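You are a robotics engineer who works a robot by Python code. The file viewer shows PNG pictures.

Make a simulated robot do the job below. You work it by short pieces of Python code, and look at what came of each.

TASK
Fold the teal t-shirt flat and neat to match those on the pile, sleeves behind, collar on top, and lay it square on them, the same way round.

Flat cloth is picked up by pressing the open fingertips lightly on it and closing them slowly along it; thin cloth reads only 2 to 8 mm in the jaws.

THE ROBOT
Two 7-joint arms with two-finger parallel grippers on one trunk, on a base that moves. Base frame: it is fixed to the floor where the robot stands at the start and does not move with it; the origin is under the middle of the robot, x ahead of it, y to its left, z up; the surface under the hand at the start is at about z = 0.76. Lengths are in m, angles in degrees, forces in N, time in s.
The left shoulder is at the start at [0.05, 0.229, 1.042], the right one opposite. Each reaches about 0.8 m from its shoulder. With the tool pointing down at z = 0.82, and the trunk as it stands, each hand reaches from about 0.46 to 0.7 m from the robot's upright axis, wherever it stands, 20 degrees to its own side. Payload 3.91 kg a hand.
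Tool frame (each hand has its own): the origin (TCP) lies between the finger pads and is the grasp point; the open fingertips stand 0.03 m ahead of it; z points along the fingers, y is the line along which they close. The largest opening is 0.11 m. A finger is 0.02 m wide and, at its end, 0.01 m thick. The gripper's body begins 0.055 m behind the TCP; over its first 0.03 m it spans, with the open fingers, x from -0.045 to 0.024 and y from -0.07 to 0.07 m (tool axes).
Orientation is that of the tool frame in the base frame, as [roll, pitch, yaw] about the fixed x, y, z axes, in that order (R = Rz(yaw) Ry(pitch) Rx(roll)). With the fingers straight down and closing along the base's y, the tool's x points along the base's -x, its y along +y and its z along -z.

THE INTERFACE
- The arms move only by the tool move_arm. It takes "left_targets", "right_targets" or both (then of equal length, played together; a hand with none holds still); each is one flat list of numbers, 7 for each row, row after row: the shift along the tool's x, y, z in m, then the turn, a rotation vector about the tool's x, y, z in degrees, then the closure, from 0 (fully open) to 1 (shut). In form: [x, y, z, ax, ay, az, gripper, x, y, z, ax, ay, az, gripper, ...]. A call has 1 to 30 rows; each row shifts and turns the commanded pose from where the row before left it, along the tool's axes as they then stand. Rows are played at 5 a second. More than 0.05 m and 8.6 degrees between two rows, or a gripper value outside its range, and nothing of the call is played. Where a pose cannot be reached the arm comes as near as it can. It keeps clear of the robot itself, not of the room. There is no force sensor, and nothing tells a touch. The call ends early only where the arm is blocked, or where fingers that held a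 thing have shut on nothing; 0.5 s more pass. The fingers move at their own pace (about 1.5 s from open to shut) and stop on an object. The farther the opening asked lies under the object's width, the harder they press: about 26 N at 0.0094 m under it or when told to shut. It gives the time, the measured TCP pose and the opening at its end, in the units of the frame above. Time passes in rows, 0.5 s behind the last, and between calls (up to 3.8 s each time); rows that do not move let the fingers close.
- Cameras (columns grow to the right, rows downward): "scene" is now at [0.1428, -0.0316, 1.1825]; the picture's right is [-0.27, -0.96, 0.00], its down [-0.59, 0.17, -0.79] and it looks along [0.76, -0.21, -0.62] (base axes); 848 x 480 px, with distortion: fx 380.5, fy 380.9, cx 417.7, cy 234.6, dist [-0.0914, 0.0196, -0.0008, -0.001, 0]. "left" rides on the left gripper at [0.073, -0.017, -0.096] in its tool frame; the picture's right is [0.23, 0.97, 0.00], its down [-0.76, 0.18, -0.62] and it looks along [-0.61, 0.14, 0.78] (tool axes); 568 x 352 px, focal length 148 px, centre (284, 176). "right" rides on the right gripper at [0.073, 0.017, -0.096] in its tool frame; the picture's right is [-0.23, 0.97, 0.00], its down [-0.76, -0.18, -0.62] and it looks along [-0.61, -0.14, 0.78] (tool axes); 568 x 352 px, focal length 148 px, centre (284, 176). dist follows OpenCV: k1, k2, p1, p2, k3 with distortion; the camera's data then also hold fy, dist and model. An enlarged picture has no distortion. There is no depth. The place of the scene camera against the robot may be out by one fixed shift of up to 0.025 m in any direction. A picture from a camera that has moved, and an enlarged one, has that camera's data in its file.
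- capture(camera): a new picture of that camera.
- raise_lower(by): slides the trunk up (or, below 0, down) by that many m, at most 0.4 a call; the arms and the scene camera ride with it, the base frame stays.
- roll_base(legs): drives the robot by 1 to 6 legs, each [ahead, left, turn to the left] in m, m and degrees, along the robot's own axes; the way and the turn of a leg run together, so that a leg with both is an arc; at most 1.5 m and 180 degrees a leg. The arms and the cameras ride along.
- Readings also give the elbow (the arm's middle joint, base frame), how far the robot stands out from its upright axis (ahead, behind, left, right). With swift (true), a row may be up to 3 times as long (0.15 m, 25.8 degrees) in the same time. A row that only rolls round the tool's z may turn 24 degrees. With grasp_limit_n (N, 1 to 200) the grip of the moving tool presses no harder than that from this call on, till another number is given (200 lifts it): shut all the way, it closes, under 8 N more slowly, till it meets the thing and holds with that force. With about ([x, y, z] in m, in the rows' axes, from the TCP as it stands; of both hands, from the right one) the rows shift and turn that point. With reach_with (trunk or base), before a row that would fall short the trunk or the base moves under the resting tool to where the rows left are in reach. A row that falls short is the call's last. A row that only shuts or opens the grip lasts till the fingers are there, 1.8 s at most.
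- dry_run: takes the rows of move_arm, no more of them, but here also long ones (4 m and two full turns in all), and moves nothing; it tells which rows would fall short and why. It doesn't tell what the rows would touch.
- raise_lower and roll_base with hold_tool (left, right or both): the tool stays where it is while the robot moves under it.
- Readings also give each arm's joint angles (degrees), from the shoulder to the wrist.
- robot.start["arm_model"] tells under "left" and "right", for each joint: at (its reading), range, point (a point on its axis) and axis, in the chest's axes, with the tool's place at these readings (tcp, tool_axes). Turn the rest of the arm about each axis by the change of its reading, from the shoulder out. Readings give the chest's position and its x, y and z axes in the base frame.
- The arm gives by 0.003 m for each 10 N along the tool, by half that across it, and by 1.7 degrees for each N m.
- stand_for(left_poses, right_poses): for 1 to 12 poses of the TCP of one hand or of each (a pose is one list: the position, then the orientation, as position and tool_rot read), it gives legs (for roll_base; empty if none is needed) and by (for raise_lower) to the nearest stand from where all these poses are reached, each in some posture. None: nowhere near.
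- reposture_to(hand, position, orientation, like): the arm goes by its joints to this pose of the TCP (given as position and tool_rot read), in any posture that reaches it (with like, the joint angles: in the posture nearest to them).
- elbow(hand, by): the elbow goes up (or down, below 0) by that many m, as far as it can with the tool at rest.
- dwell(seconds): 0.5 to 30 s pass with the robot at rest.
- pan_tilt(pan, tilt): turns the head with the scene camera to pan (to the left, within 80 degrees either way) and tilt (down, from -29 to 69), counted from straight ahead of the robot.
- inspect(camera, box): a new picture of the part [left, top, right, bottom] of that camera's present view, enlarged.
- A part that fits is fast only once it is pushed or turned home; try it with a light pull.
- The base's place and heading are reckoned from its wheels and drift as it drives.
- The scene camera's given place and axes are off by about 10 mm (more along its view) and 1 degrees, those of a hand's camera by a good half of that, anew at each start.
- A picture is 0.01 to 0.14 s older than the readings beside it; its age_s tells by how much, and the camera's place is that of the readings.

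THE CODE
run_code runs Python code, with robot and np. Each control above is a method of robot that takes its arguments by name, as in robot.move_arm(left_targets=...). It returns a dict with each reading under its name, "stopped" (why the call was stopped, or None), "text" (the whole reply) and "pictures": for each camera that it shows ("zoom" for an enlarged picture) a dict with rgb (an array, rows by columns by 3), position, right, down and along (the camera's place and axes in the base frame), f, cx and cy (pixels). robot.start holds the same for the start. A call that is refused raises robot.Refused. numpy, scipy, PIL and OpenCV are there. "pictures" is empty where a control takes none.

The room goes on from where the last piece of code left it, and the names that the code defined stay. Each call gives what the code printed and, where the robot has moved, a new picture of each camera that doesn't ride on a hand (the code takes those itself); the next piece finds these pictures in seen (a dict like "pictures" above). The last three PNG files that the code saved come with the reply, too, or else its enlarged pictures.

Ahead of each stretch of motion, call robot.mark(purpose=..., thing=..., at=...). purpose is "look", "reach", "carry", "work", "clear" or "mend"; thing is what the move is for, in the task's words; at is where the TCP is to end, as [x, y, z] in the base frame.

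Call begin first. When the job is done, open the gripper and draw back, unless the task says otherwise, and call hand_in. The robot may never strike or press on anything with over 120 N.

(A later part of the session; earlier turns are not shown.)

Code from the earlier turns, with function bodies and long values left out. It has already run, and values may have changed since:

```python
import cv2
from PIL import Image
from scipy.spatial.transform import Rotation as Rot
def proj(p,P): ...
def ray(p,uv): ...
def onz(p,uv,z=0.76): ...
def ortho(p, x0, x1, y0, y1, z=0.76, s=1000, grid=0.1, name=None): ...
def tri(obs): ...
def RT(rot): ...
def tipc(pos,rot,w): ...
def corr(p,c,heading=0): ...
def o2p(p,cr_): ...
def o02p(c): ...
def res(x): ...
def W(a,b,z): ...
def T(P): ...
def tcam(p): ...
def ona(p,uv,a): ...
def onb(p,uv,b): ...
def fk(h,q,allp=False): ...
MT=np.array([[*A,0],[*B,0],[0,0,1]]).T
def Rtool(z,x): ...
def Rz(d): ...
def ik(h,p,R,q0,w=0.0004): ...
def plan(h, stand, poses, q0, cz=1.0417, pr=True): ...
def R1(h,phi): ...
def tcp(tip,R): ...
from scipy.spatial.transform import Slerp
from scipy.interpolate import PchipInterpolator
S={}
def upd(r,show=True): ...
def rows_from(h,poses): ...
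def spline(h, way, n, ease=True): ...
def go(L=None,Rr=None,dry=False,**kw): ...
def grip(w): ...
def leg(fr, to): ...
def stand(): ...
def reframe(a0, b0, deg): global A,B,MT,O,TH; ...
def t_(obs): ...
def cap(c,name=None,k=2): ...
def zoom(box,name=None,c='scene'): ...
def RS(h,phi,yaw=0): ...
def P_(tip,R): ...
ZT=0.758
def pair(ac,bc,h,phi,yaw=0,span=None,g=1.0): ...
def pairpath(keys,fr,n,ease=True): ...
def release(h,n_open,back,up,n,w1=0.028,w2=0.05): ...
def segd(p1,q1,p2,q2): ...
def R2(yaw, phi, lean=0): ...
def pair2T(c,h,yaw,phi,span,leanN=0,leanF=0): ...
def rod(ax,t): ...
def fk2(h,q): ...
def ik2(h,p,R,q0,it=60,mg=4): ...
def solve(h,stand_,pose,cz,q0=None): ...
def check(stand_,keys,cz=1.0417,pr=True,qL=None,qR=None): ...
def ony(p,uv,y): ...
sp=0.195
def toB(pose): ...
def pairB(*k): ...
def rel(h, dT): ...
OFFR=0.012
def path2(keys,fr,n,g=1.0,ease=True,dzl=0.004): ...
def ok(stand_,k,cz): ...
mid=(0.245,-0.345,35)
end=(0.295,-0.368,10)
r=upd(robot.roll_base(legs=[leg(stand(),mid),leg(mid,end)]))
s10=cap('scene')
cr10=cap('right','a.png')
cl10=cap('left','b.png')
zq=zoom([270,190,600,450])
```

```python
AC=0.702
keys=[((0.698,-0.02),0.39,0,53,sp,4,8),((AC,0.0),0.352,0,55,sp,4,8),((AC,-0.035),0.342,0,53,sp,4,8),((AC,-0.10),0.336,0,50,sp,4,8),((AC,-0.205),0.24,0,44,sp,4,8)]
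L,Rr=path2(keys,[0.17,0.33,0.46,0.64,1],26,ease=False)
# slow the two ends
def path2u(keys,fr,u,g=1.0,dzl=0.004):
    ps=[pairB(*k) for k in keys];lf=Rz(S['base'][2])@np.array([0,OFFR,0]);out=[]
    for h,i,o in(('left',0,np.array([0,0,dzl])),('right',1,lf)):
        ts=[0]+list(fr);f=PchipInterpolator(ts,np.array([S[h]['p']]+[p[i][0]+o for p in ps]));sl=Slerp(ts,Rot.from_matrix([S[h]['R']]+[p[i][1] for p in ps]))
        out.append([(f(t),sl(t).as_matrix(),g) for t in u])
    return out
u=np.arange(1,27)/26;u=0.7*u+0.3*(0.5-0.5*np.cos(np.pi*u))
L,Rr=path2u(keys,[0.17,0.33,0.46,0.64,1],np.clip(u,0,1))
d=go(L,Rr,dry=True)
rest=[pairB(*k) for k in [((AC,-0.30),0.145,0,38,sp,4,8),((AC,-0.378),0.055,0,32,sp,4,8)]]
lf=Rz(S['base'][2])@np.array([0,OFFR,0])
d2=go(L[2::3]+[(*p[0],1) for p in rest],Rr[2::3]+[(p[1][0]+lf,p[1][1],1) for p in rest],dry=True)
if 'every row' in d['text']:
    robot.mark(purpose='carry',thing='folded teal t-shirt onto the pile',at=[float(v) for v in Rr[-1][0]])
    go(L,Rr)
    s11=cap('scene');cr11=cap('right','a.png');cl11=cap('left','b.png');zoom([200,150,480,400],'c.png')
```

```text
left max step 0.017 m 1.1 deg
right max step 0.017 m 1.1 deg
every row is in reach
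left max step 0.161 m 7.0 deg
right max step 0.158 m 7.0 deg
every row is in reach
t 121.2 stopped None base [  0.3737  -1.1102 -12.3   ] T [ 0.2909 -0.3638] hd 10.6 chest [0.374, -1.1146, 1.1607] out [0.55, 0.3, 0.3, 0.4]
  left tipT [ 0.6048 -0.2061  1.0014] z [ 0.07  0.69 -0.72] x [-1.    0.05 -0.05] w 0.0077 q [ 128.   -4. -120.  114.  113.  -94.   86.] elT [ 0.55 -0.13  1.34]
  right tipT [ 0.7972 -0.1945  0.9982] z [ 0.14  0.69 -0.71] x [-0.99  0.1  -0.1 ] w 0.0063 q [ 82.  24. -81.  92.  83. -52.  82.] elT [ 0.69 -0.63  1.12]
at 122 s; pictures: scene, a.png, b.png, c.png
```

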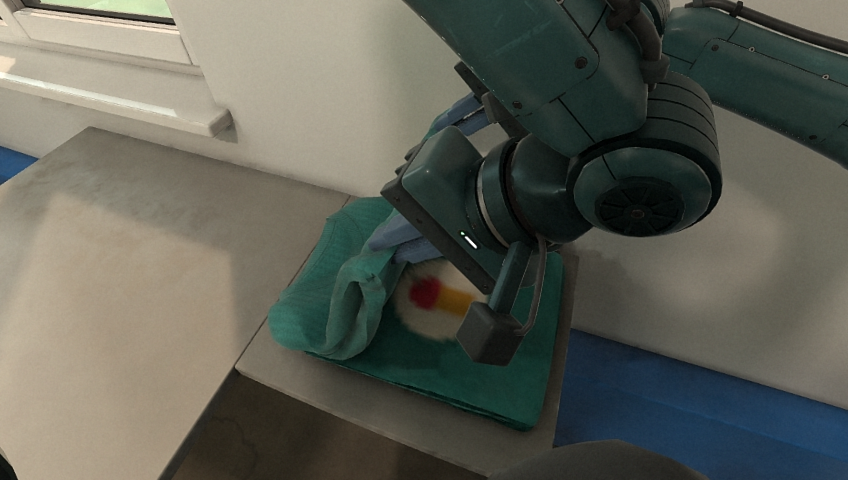

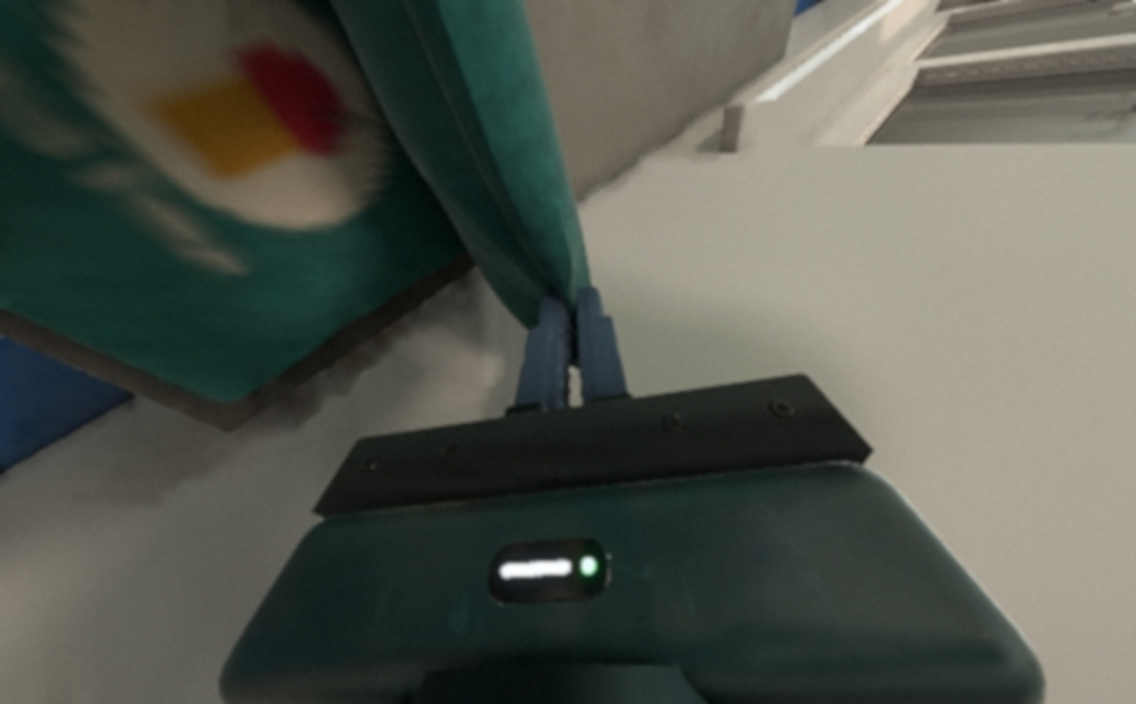

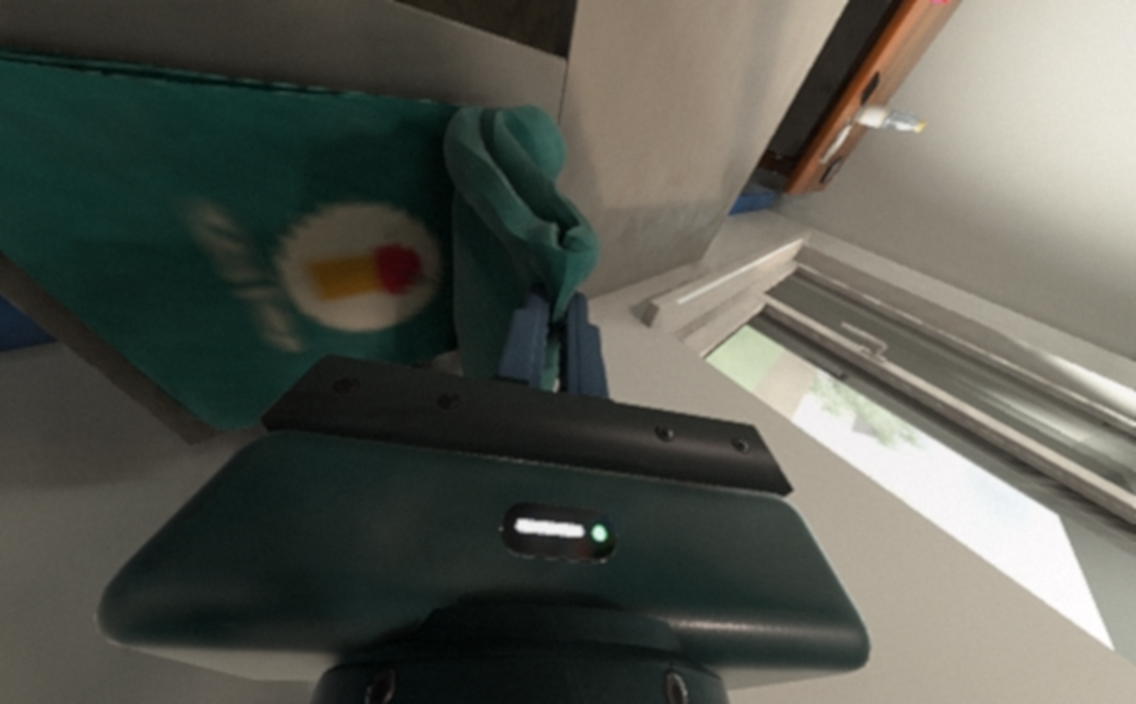

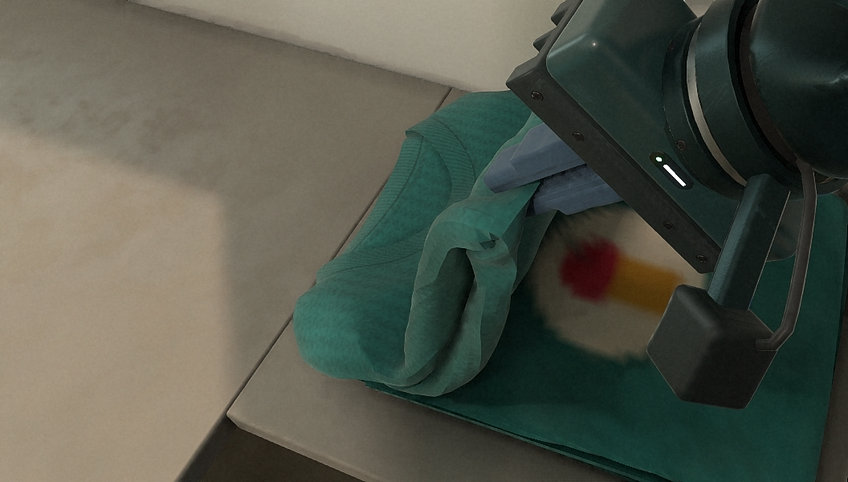

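```python
za=zoom([255,185,397,365],'a.png');ortho(tcam(za),0.5,0.9,-0.25,0.08,z=0.79,s=2200,grid=0.05,name='b.png');zoom([205,35,315,130],'c.png',c='left');
```

```text
at 122 s; pictures: a.png, b.png, c.png
```

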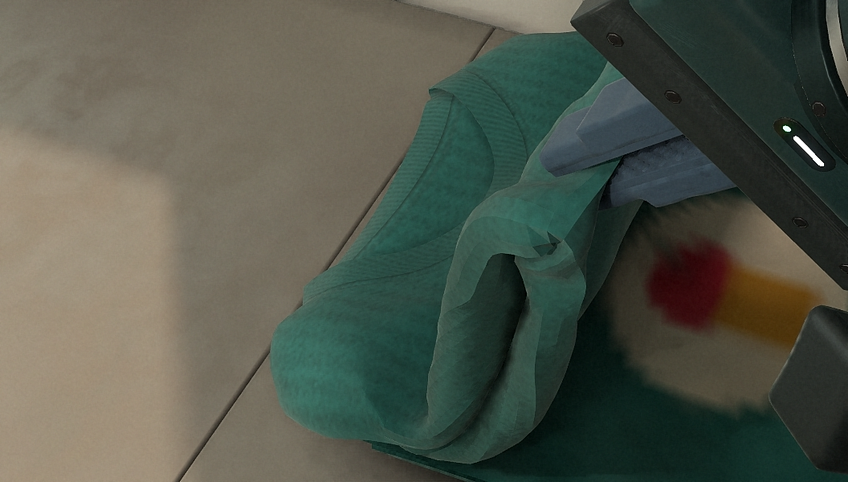

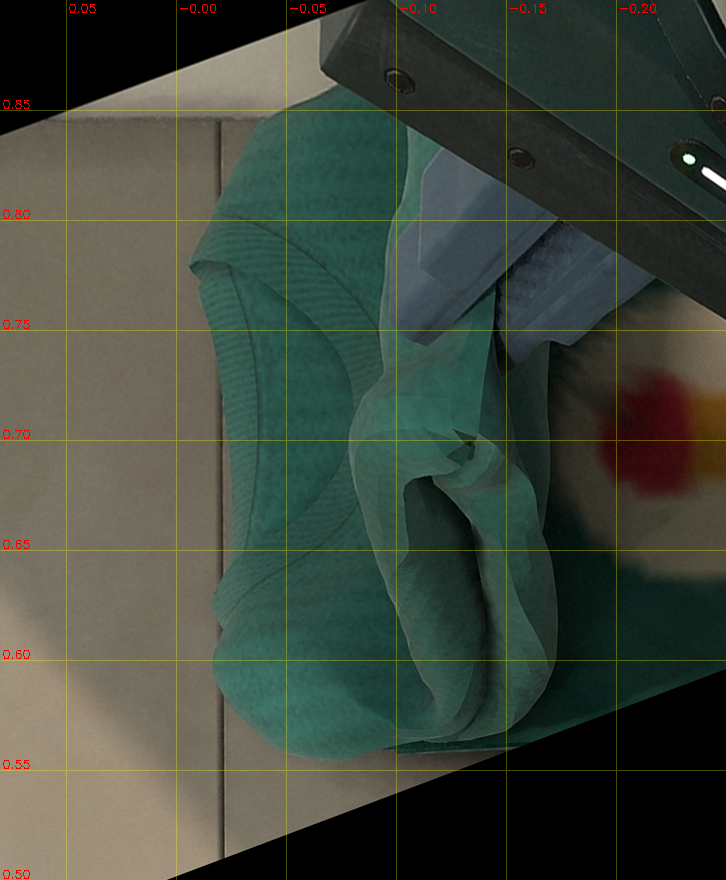

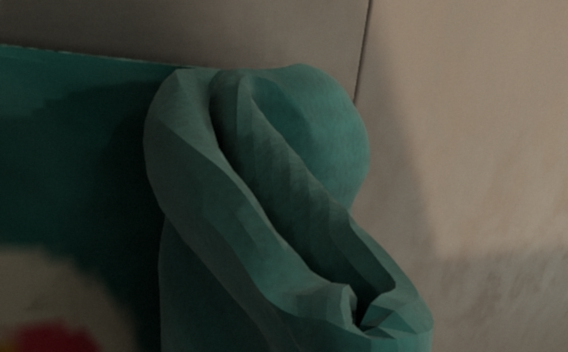

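```python
u=np.arange(1,17)/16;u=np.clip(0.5*u+0.5*(0.5-0.5*np.cos(np.pi*u)),0,1)
L,Rr=path2u([((AC,-0.30),0.142,0,38,sp,4,8),((AC,-0.374),0.058,0,33,sp,4,8)],[0.55,1],u)
d=go(L,Rr,dry=True)
if 'every row' in d['text']:
    robot.mark(purpose='carry',thing='folded teal t-shirt onto the pile',at=[float(v) for v in Rr[-1][0]])
    go(L,Rr)
    s11=cap('scene');cr11=cap('right','a.png');cl11=cap('left','b.png');zoom([240,160,600,450],'c.png')
```

```text
left max step 0.019 m 0.9 deg
right max step 0.019 m 0.9 deg
every row is in reach
t 125.3 stopped None base [  0.3738  -1.1102 -12.3   ] T [ 0.291  -0.3637] hd 10.6 chest [0.3741, -1.1146, 1.1592] out [0.52, 0.3, 0.3, 0.5]
  left tipT [ 0.604  -0.3732  0.8207] z [ 0.07  0.54 -0.84] x [-1.    0.04 -0.05] w 0.0077 q [  86.  -24. -116.   82.   89.  -98.   95.] elT [ 0.6  -0.22  1.13]
  right tipT [ 0.7978 -0.3622  0.8158] z [ 0.14  0.54 -0.83] x [-0.99  0.07 -0.12] w 0.0063 q [ 68.  44. -91.  99.  79. -43.  66.] elT [ 0.64 -0.74  1.07]
at 125 s; pictures: scene, a.png, b.png, c.png
```

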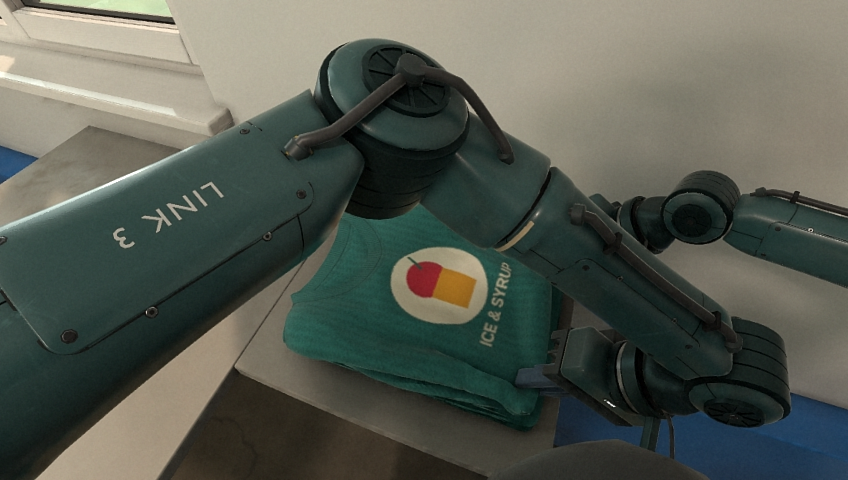

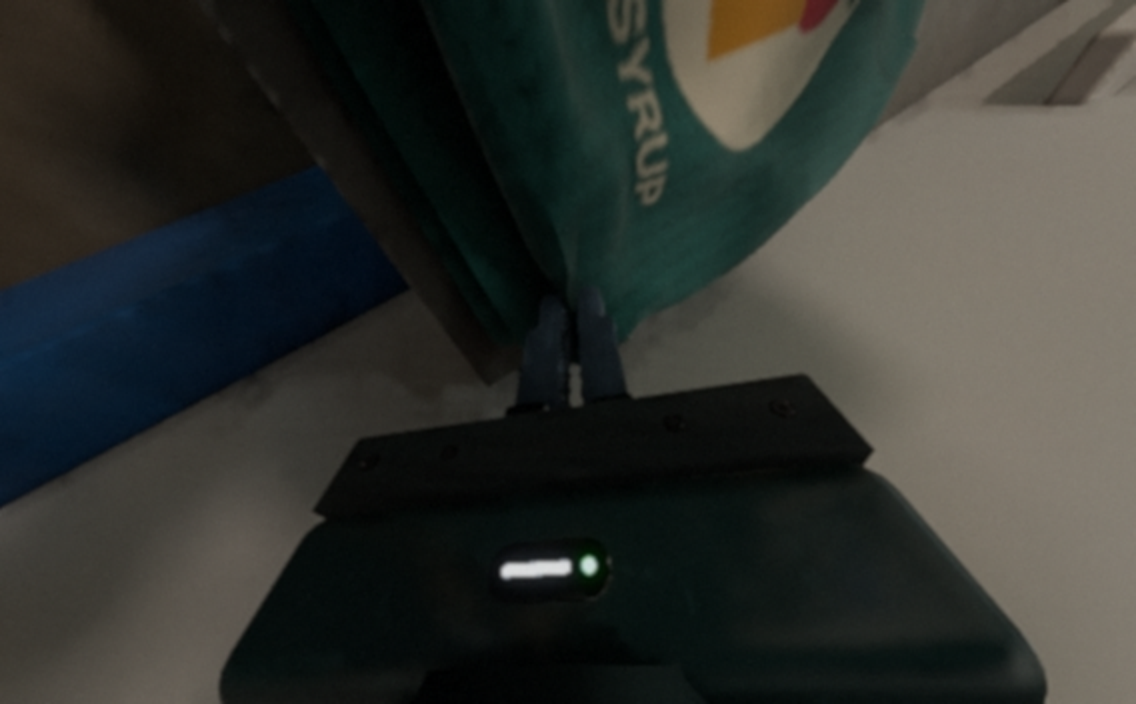

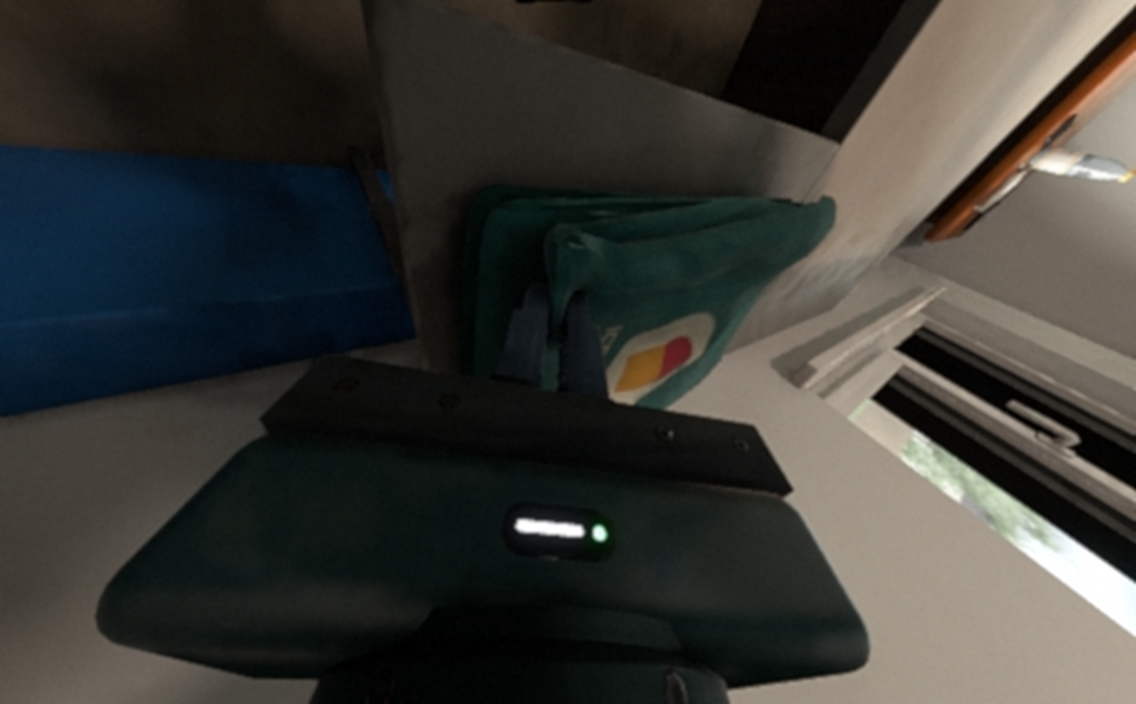

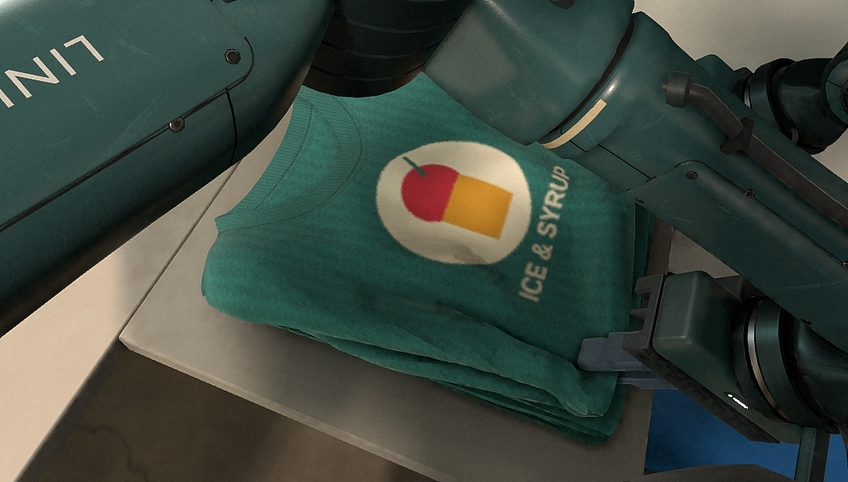

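```python
zq=zoom([250,170,600,450])
def outline(im,x1,y1,s):
    pts=np.array([(0.559,-0.085),(0.572,-0.398),(0.843,-0.392),(0.835,-0.072),(0.775,-0.058),(0.765,-0.045),(0.70,-0.064),(0.625,-0.052),(0.605,-0.072)])
    cv2.polylines(im,[np.round(np.stack([(y1-pts[:,1])*s,(x1-pts[:,0])*s],1)).astype(np.int32)],True,(255,60,60),1,cv2.LINE_AA);return im
def bright(im,g=0.65): return (255*(im/255.)**g).astype(np.uint8)
im=outline(bright(ortho(tcam(zq),0.5,0.9,-0.47,0.03,z=0.803,s=2000,grid=0.05)),0.9,0.03,2000);Image.fromarray(im).save('a.png')
zl=zoom([215,75,435,211],c='left');Image.fromarray(bright(zl['rgb'])).resize((1136,704),Image.LANCZOS).save('b.png')
Image.fromarray(bright(cr11['rgb'])).resize((1136,704),Image.LANCZOS).save('c.png')
print('logo border',t_([(s11,(437,284)),(cl11,(664/2,358/2))]))
print('near fold corner',t_([(s11,(527,413)),(cl11,(570/2,228/2))]))
print('near shoulder',t_([(s11,(284,338)),(cl11,(828/2,198/2))]))
```

```text
logo border (array([ 0.6958, -0.2311,  0.823 ]), [array([-1.7,  1.8]), array([-0.6,  1.7])])
near fold corner (array([ 0.5675, -0.3796,  0.8291]), [array([-1.5,  3.8]), array([-0.7,  5.8])])
near shoulder (array([ 0.5535, -0.0722,  0.8068]), [array([-2.1,  5. ]), array([-1.6,  3.9])])
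at 125 s; pictures: a.png, b.png, c.png
```

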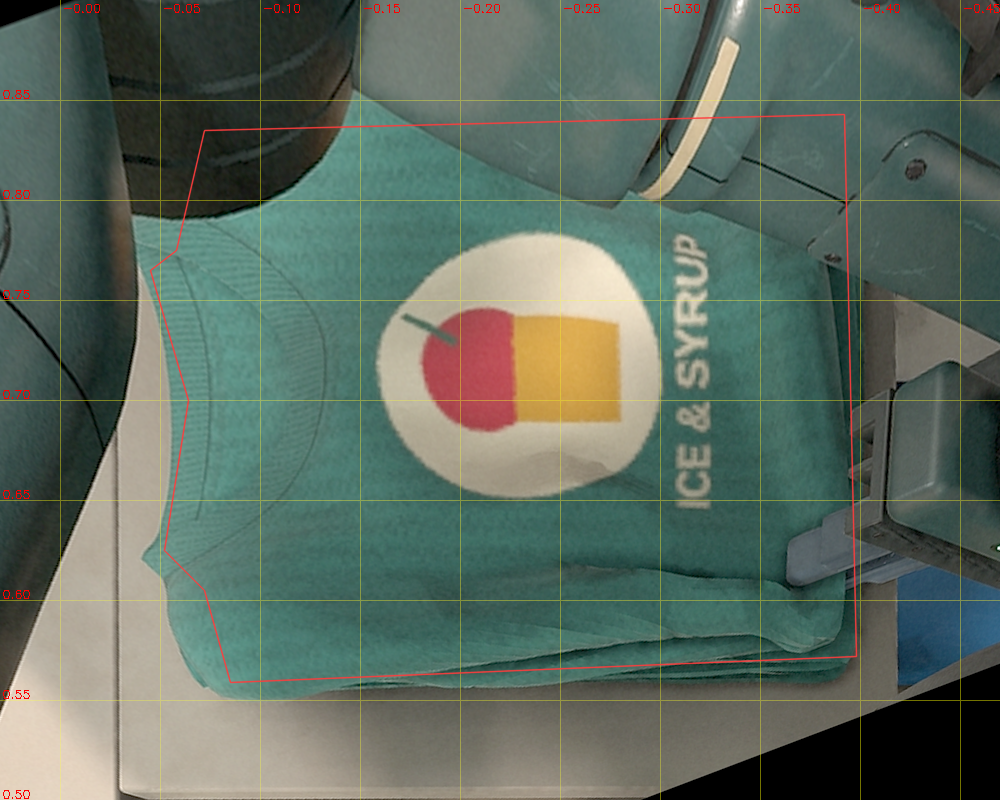

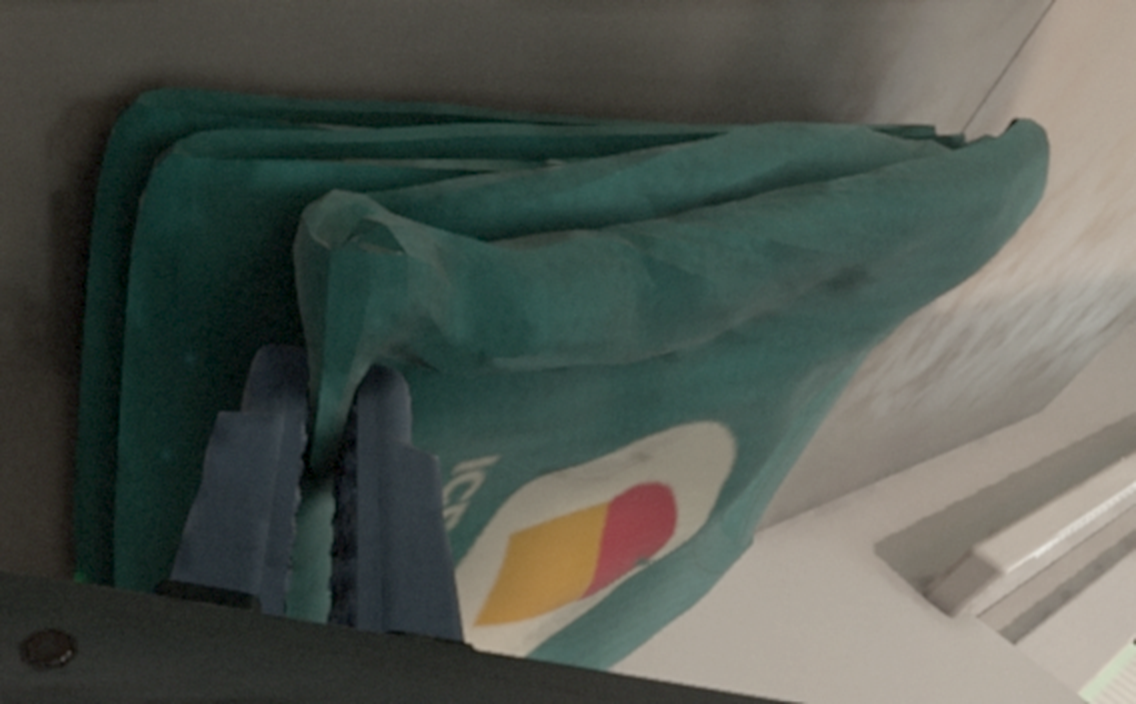

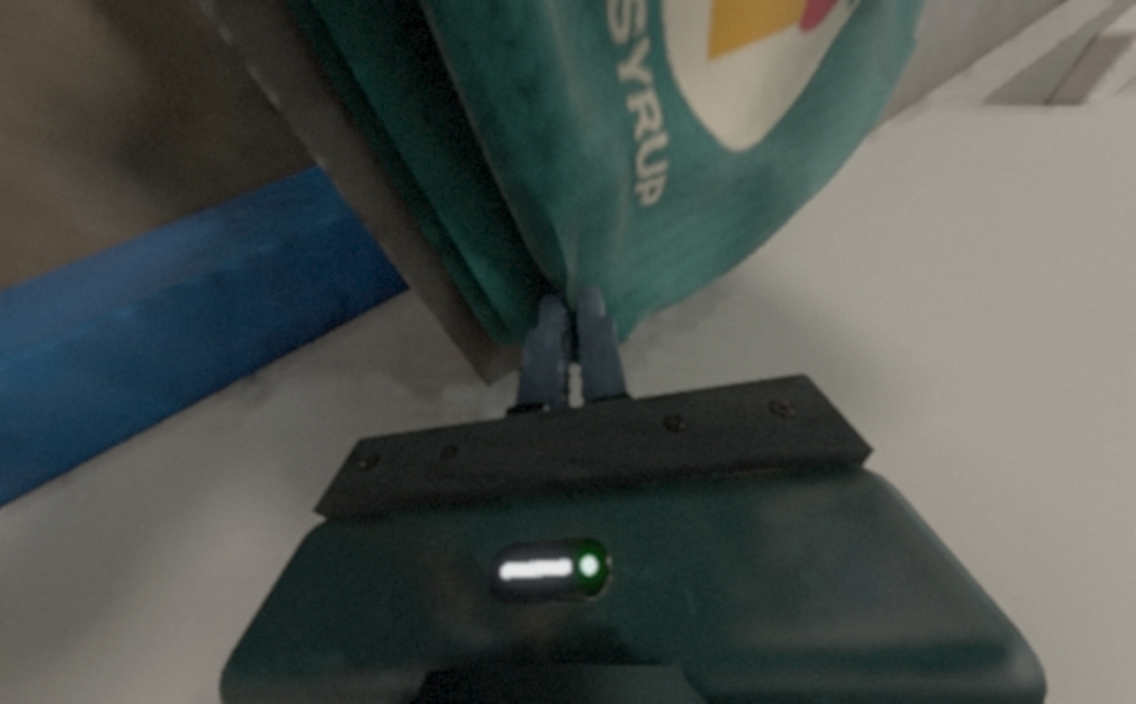

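```python
dv=MT@np.array([0,-0.009,-0.011])
def setdown(h,endp,endR,n=20):
    p,R=S[h]['p'],S[h]['R'];p1=p+dv
    out=[(p+dv*0.4,R,1.0),(p+dv*0.8,R,1.0),(p1,R,1.0),(p1,R,grip(0.03))]
    keep=dict(S[h]);S[h]['p']=p1;S[h]['g']=grip(0.03)
    up=np.array([0,0,1.0])
    out+=spline(h,[(0.22,p1-R[:,2]*0.035+up*0.008,R,grip(0.03)),(0.42,p1-R[:,2]*0.04+up*0.075-MT@[0.01,0,0],R,grip(0.05)),(1,endp,endR,grip(0.11))],n)
    S[h].update(keep);return out
RLe=MT@R2(0,10,0);RRe=MT@R2(0,15,0)
L=setdown('left',W(0.56,-0.03,1.0),RLe,24);Rr=setdown('right',W(0.72,-0.55,1.0),RRe,24)
d=go(L,Rr,dry=True)
```

```text
left max step 0.040 m 2.2 deg
right max step 0.022 m 1.9 deg
left hand would fall short: row 14 (row 14: joint 2, 6 at its end (1 is at the shoulder); short by 0.02 m and 0.0 degrees; another posture of the arm reaches the last pose; with reach_with the robot looks for a place from which the rows are in reach)
at 125 s; pictures: scene
```

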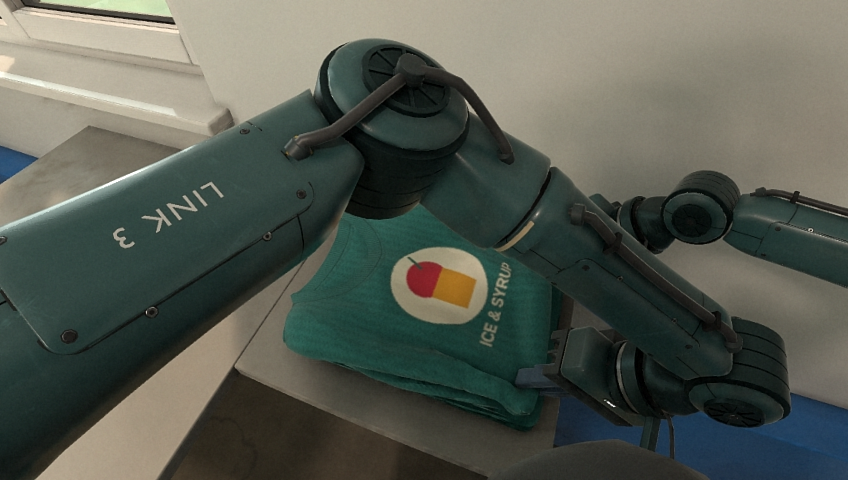

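```python
def setdown(h,endp,endR,n,lean,tilts):
    p,R=S[h]['p'],S[h]['R'];p1=p+dv;tip=p1+0.03*R[:,2]
    out=[(p+dv*0.4,R,1.0),(p+dv*0.8,R,1.0),(p1,R,1.0),(p1,R,grip(0.03))]
    keep=dict(S[h]);S[h]['p']=p1;S[h]['g']=grip(0.03)
    up=np.array([0,0,1.0]);Ra,Rb=MT@R2(0,tilts[0],lean),MT@R2(0,tilts[1],lean)
    out+=spline(h,[(0.22,tip-R[:,2]*0.035+up*0.008-0.03*Ra[:,2],Ra,grip(0.03)),(0.42,tip-R[:,2]*0.03+up*0.075-0.03*Rb[:,2],Rb,grip(0.05)),(1,endp,endR,grip(0.11))],n)
    S[h].update(keep);return out
L=setdown('left',W(0.56,-0.03,1.0),RLe,24,4,(27,17));Rr=setdown('right',W(0.72,-0.55,1.0),RRe,24,8,(33,28))
d=go(L,Rr,dry=True)
if 'every row' in d['text']:
    robot.mark(purpose='carry',thing='folded teal t-shirt onto the pile',at=[float(v) for v in Rr[2][0]])
    go(L[:3],Rr[:3])
    robot.mark(purpose='clear',thing='folded teal t-shirt',at=[float(v) for v in Rr[-1][0]])
    go(L[3:],Rr[3:])
    s12=cap('scene');cr12=cap('right');cl12=cap('left')
    Image.fromarray(bright(cl12['rgb'])).resize((1136,704),Image.LANCZOS).save('b.png')
    zq=zoom([250,160,600,450]);Image.fromarray(bright(zq['rgb'])).save('c.png')
    im=outline(bright(ortho(tcam(zq),0.5,0.9,-0.47,0.03,z=0.81,s=2000,grid=0.05)),0.9,0.03,2000);Image.fromarray(im).save('a.png')
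```

```text
left max step 0.038 m 2.6 deg
right max step 0.019 m 1.4 deg
every row is in reach
t 126.4 stopped None base [  0.3738  -1.1102 -12.3   ] T [ 0.291  -0.3637] hd 10.6 chest [0.3737, -1.114, 1.1605] out [0.52, 0.3, 0.3, 0.5]
  left tipT [ 0.6042 -0.3816  0.8109] z [ 0.07  0.55 -0.84] x [-1.    0.04 -0.05] w 0.0088 q [  80.  -24. -114.   79.   83. -102.   93.] elT [ 0.59 -0.22  1.1 ]
  right tipT [ 0.7975 -0.368   0.8092] z [ 0.14  0.55 -0.82] x [-0.99  0.07 -0.12] w 0.007 q [ 67.  45. -91.  98.  79. -42.  64.] elT [ 0.63 -0.75  1.07]
t 132.0 stopped None base [  0.3738  -1.1102 -12.3   ] T [ 0.291  -0.3637] hd 10.6 chest [0.374, -1.1148, 1.1607] out [0.43, 0.3, 0.57, 0.58]
  left tipT [ 0.5586 -0.0254  0.9676] z [ 0.01  0.17 -0.99] x [-1.   -0.   -0.01] w 0.1081 q [ 97.  71. -92. 136.  89. -99.  54.] elT [0.37 0.17 1.18]
  right tipT [ 0.7201 -0.5426  0.9697] z [ 0.    0.24 -0.97] x [-1.    0.01  0.  ] w 0.1099 q [ 88.  71. -83. 121.  99. -82.  60.] elT [ 0.55 -0.84  1.16]
at 132 s; pictures: scene, b.png, c.png, a.png
```

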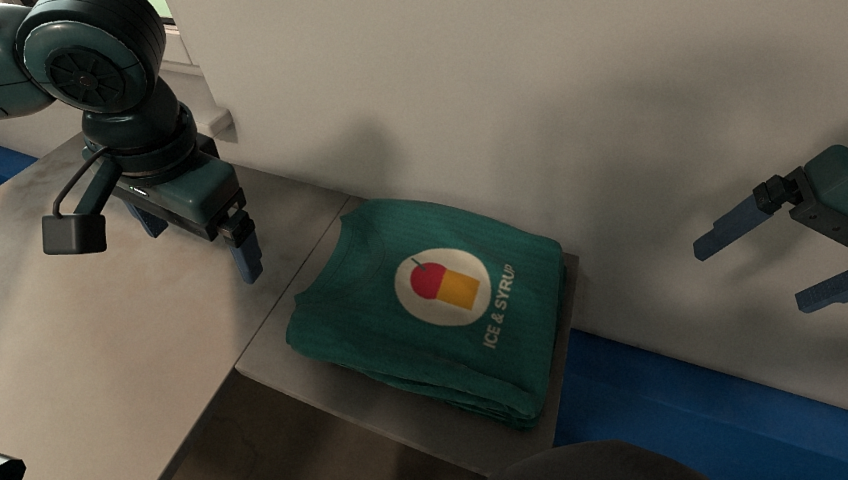

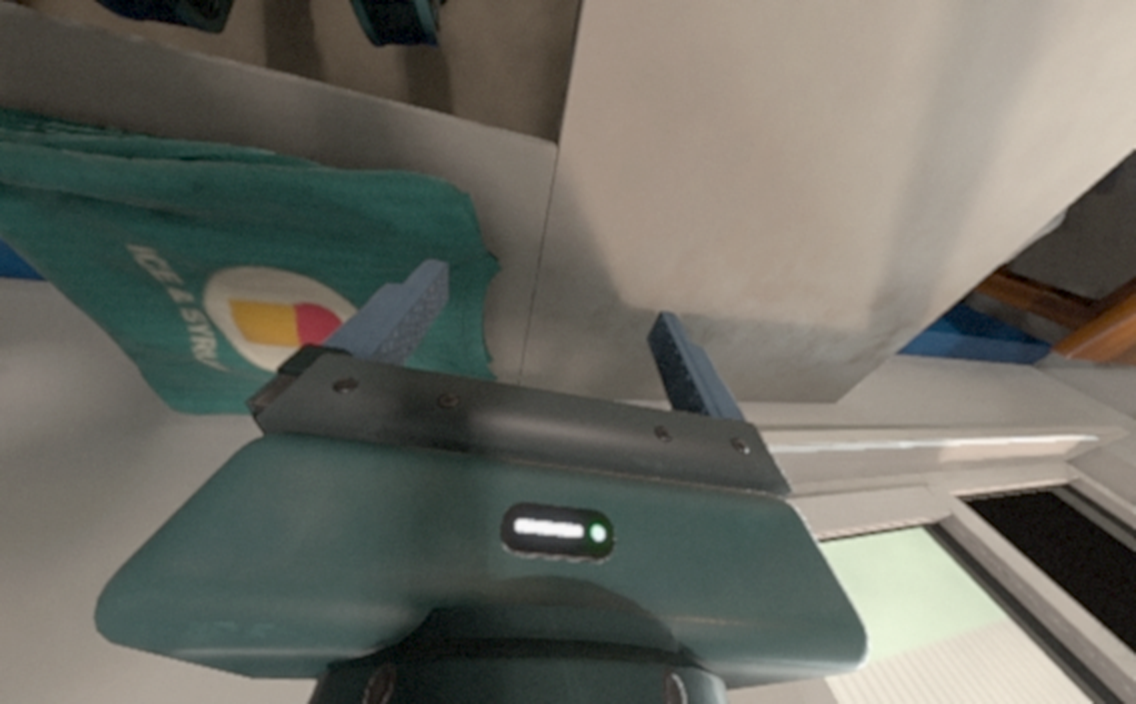

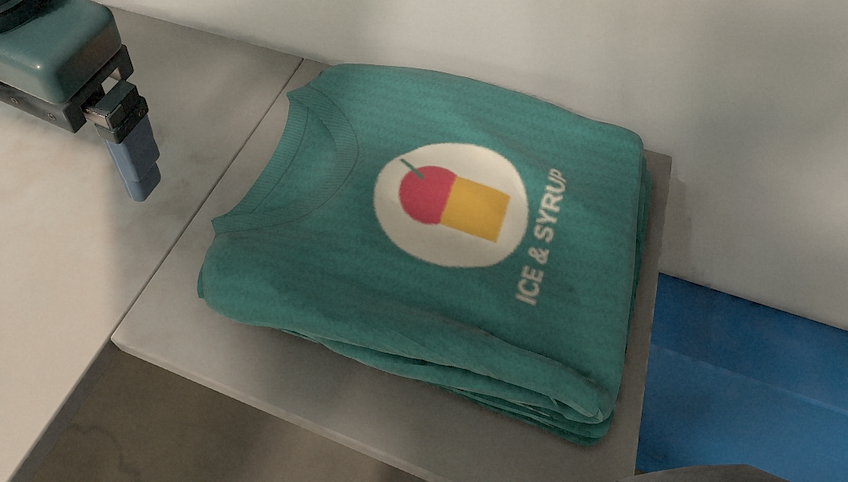

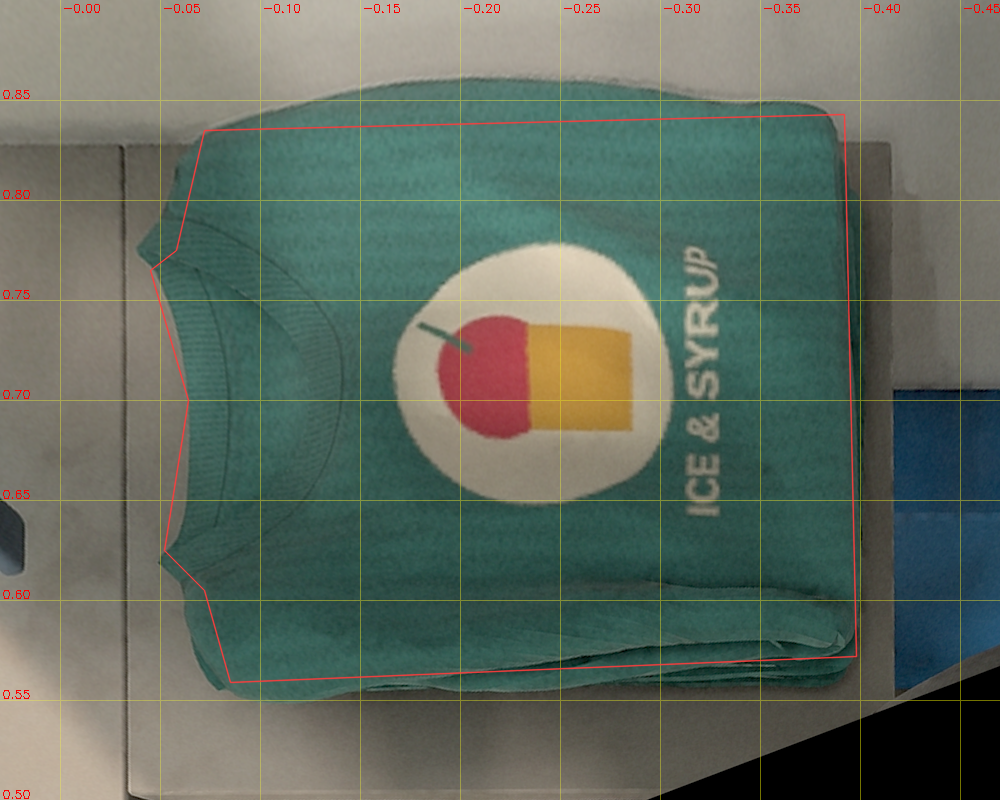

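```python
Image.fromarray(bright(cr12['rgb'])).resize((1136,704),Image.LANCZOS).save('a.png')
zl=zoom([0,40,270,215],c='left');Image.fromarray(bright(zl['rgb'])).resize((1136,704),Image.LANCZOS).save('b.png')
zn=zoom([275,310,555,445]);Image.fromarray(bright(zn['rgb'],0.55)).save('c.png')
```

```text
at 132 s; pictures: a.png, b.png, c.png
```

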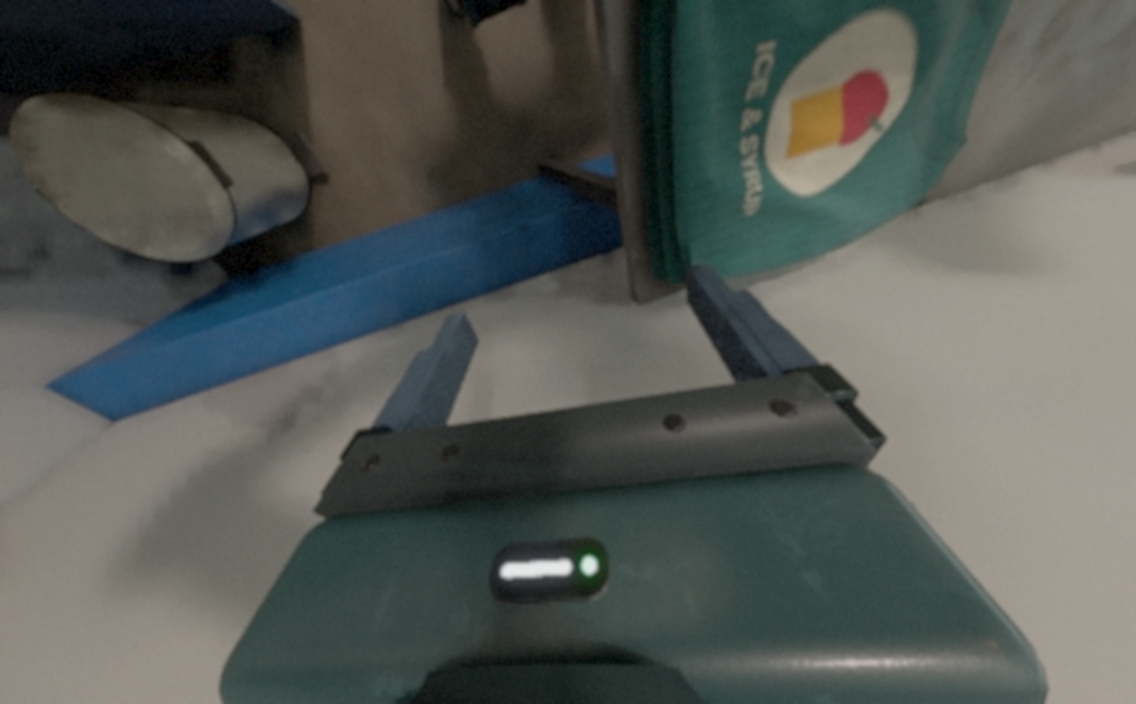

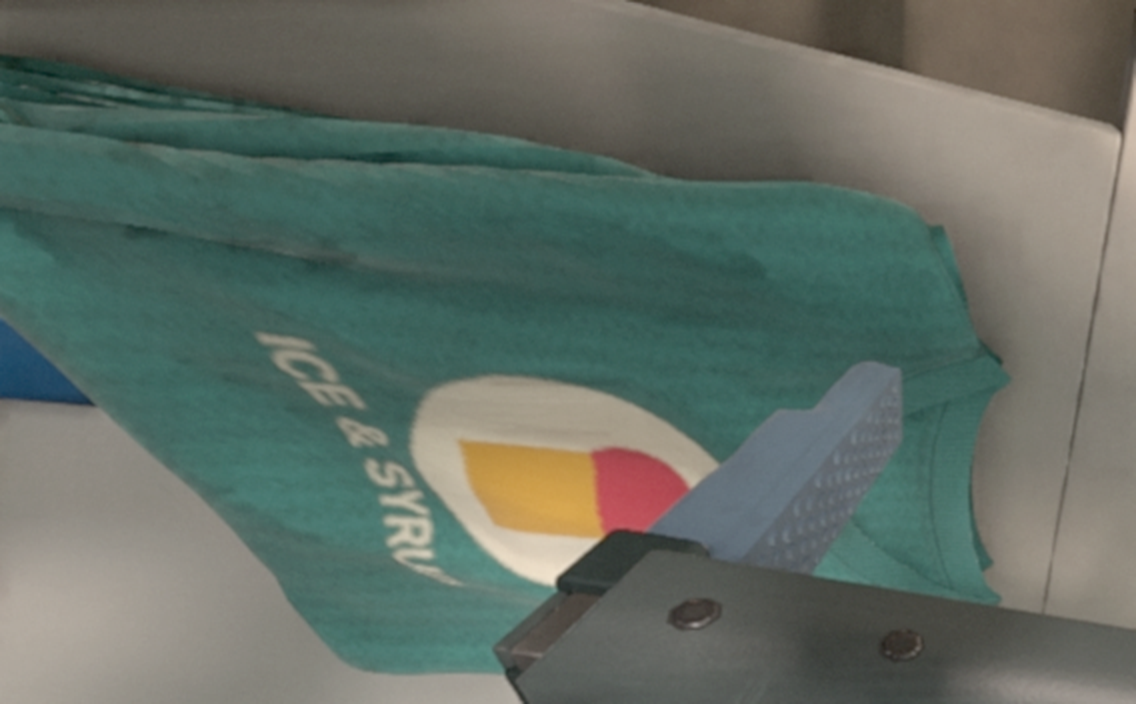

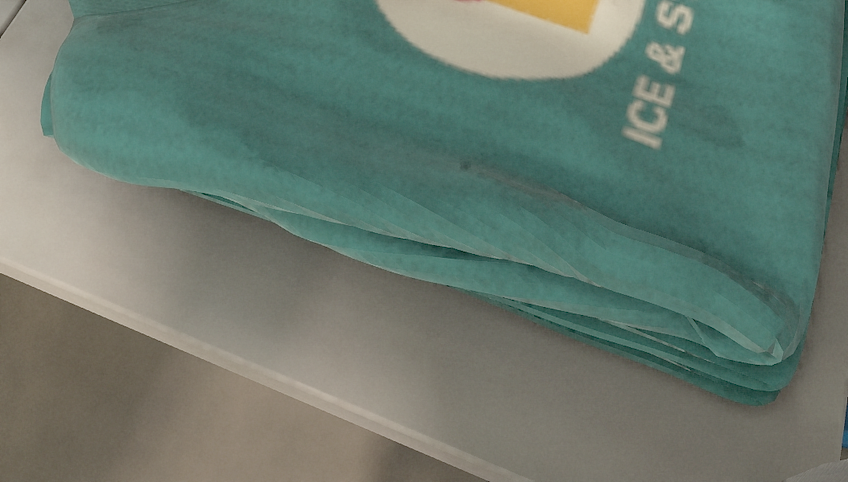

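```python
k=568/1136
def L_(u,v): return (zl,(u*zl['rgb'].shape[1]/1136,v*zl['rgb'].shape[0]/704))
def R_(u,v): return (cr12,(u/2,v/2))
pts={'cone near bottom':[(zq,(499,242)),L_(459,440),R_(792,101)],'cone far bottom':[(zq,(510,196)),L_(498,525),R_(788,157)],'cone near top':[(zq,(441,221)),L_(592,451),R_(843,85)],
'text I':[(zq,(526,301)),L_(272,337),R_(766,45)],'collar near':[(zq,(211,220)),L_(1010,378)],'collar far':[(zq,(287,93)),L_(1000,600),R_(966,143)],'hem corner':[(zq,(198,297)),L_(943,226)],'far fold corner':[(zq,(640,136)),L_(350,664)],'side table corner':[(zq,(112,337)),L_(1119,131)],'side table far corner':[(zq,(672,155)),R_(636,302)]}
for n,o in pts.items(): print(n,*t_(o))
# plane sweep between the scene and the left camera
def gray(p,z):
    g=ortho(tcam(p),0.52,0.89,-0.43,-0.02,z=z,s=1000,grid=0)[:,:,1].astype(np.float32);g=np.log(g+8)
    return cv2.GaussianBlur(g,(0,0),1.3)-cv2.GaussianBlur(g,(0,0),5)
zs_=np.arange(0.775,0.87,0.002);C=[]
for z in zs_:
    a_,b_=gray(zq,z),gray(zl,z);f=lambda x:cv2.GaussianBlur(x,(0,0),11)
    C.append(f(a_*b_)/np.sqrt(f(a_*a_)*f(b_*b_)+1e-12))
C=np.array(C);H=zs_[C.argmax(0)];Cf=C.max(0)
np.set_printoptions(linewidth=200)
print(np.where(Cf>0.45,np.round((H-ZT)*1000),-1)[20::25,20::25].astype(int))
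```

```text
cone near bottom [ 0.6829 -0.2864  0.8157] [array([-2.9, -1.4]), array([-2.7,  0.2]), array([-1.2,  0.2])]
cone far bottom [ 0.7263 -0.2841  0.8217] [array([-2.3, -1.3]), array([-2.2, -0.5]), array([-0.8,  0.3])]
cone near top [ 0.6829 -0.2359  0.8163] [array([-2.4,  0.6]), array([-1.6,  1.2]), array([-0.9,  0.4])]
text I [ 0.6395 -0.3221  0.8199] [array([ 0.2, -1.4]), array([1.1, 0.5]), array([-0.3, -1.1])]
collar near [ 0.6216 -0.0455  0.803 ] [array([-0. ,  0.2]), array([-0. ,  0.1])]
collar far [ 0.774  -0.0391  0.8114] [array([-1. , -0.3]), array([-0.7, -0.7]), array([-0.1,  0.5])]
hem corner [ 0.5543 -0.0793  0.8109] [array([-0.1,  0.3]), array([-0. ,  0.3])]
far fold corner [ 0.8315 -0.3823  0.824 ] [array([ 0. , -0.8]), array([-0.1, -0.8])]
side table corner [ 0.5113 -0.0051  0.7604] [array([-1.4,  1.6]), array([-0.7,  1.9])]
side table far corner [ 0.8654 -0.4256  0.767 ] [array([0.1, 2.5]), array([0.6, 0.7])]
[[-1 -1 -1 -1 -1 -1 -1 -1 -1 -1 -1 -1 -1 -1 -1 -1]
 [-1 -1 -1 -1 -1 -1 -1 -1 -1 -1 -1 -1 -1 -1 -1 -1]
 [-1 -1 -1 -1 -1 -1 -1 -1 -1 -1 -1 -1 73 -1 -1 37]
 [-1 -1 -1 -1 -1 -1 -1 -1 -1 -1 -1 -1 69 -1 -1 33]
 [-1 -1 -1 -1 -1 -1 -1 -1 -1 -1 -1 67 67 -1 -1 33]
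 [-1 -1 51 -1 -1 -1 -1 -1 -1 -1 65 67 67 -1 -1 -1]
 [-1 -1 49 51 -1 -1 -1 -1 67 65 59 57 57 -1 -1 -1]
 [-1 -1 49 -1 -1 -1 -1 61 61 59 57 55 53 -1 -1 -1]
 [-1 97 51 -1 -1 67 65 61 59 59 55 55 55 57 -1 -1]
 [-1 99 51 -1 -1 67 67 67 67 63 57 59 59 -1 -1 -1]
 [-1 -1 -1 -1 -1 67 69 67 73 67 65 61 59 -1 -1 -1]
 [-1 -1 -1 -1 75 69 67 71 71 67 71 67 47 -1 -1 -1]
 [-1 -1 -1 75 77 69 73 69 67 63 63 57 -1 -1 -1 -1]
 [-1 -1 -1 -1 67 65 45 67 61 -1 -1 -1 -1 -1 -1 -1]]
at 132 s; pictures: none, as the robot has not moved
```

```python
for z in (0.81,0.82,0.83,0.84,0.85):
    a1=T(onz(zq,[(380,65),(440,73),(500,88),(560,106),(610,121)],z));a2=T(onz(cr12,np.array([(920,204),(870,231),(835,248),(800,260),(760,270),(730,277)])/2,z))
    print(z,np.c_[a1[:,1],a1[:,0],np.interp(-a1[:,1],-a2[:,1],a2[:,0])].round(3).tolist())
print(S['left']['w'],S['right']['w'])
```

```text
0.81 [[-0.113, 0.846, 0.842], [-0.177, 0.857, 0.853], [-0.242, 0.858, 0.852], [-0.305, 0.855, 0.846], [-0.355, 0.852, 0.844]]
0.82 [[-0.118, 0.837, 0.833], [-0.18, 0.847, 0.845], [-0.244, 0.848, 0.846], [-0.305, 0.845, 0.84], [-0.354, 0.843, 0.837]]
0.83 [[-0.122, 0.827, 0.824], [-0.183, 0.838, 0.836], [-0.245, 0.839, 0.839], [-0.305, 0.836, 0.834], [-0.353, 0.834, 0.831]]
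0.84 [[-0.126, 0.818, 0.815], [-0.186, 0.828, 0.828], [-0.247, 0.829, 0.832], [-0.305, 0.826, 0.828], [-0.352, 0.824, 0.824]]
0.85 [[-0.131, 0.809, 0.806], [-0.189, 0.819, 0.819], [-0.248, 0.82, 0.825], [-0.306, 0.817, 0.822], [-0.351, 0.815, 0.817]]
0.1081 0.1099
at 132 s; pictures: none, as the robot has not moved
```

Request:
hand_in()

```text
Handed in.
```

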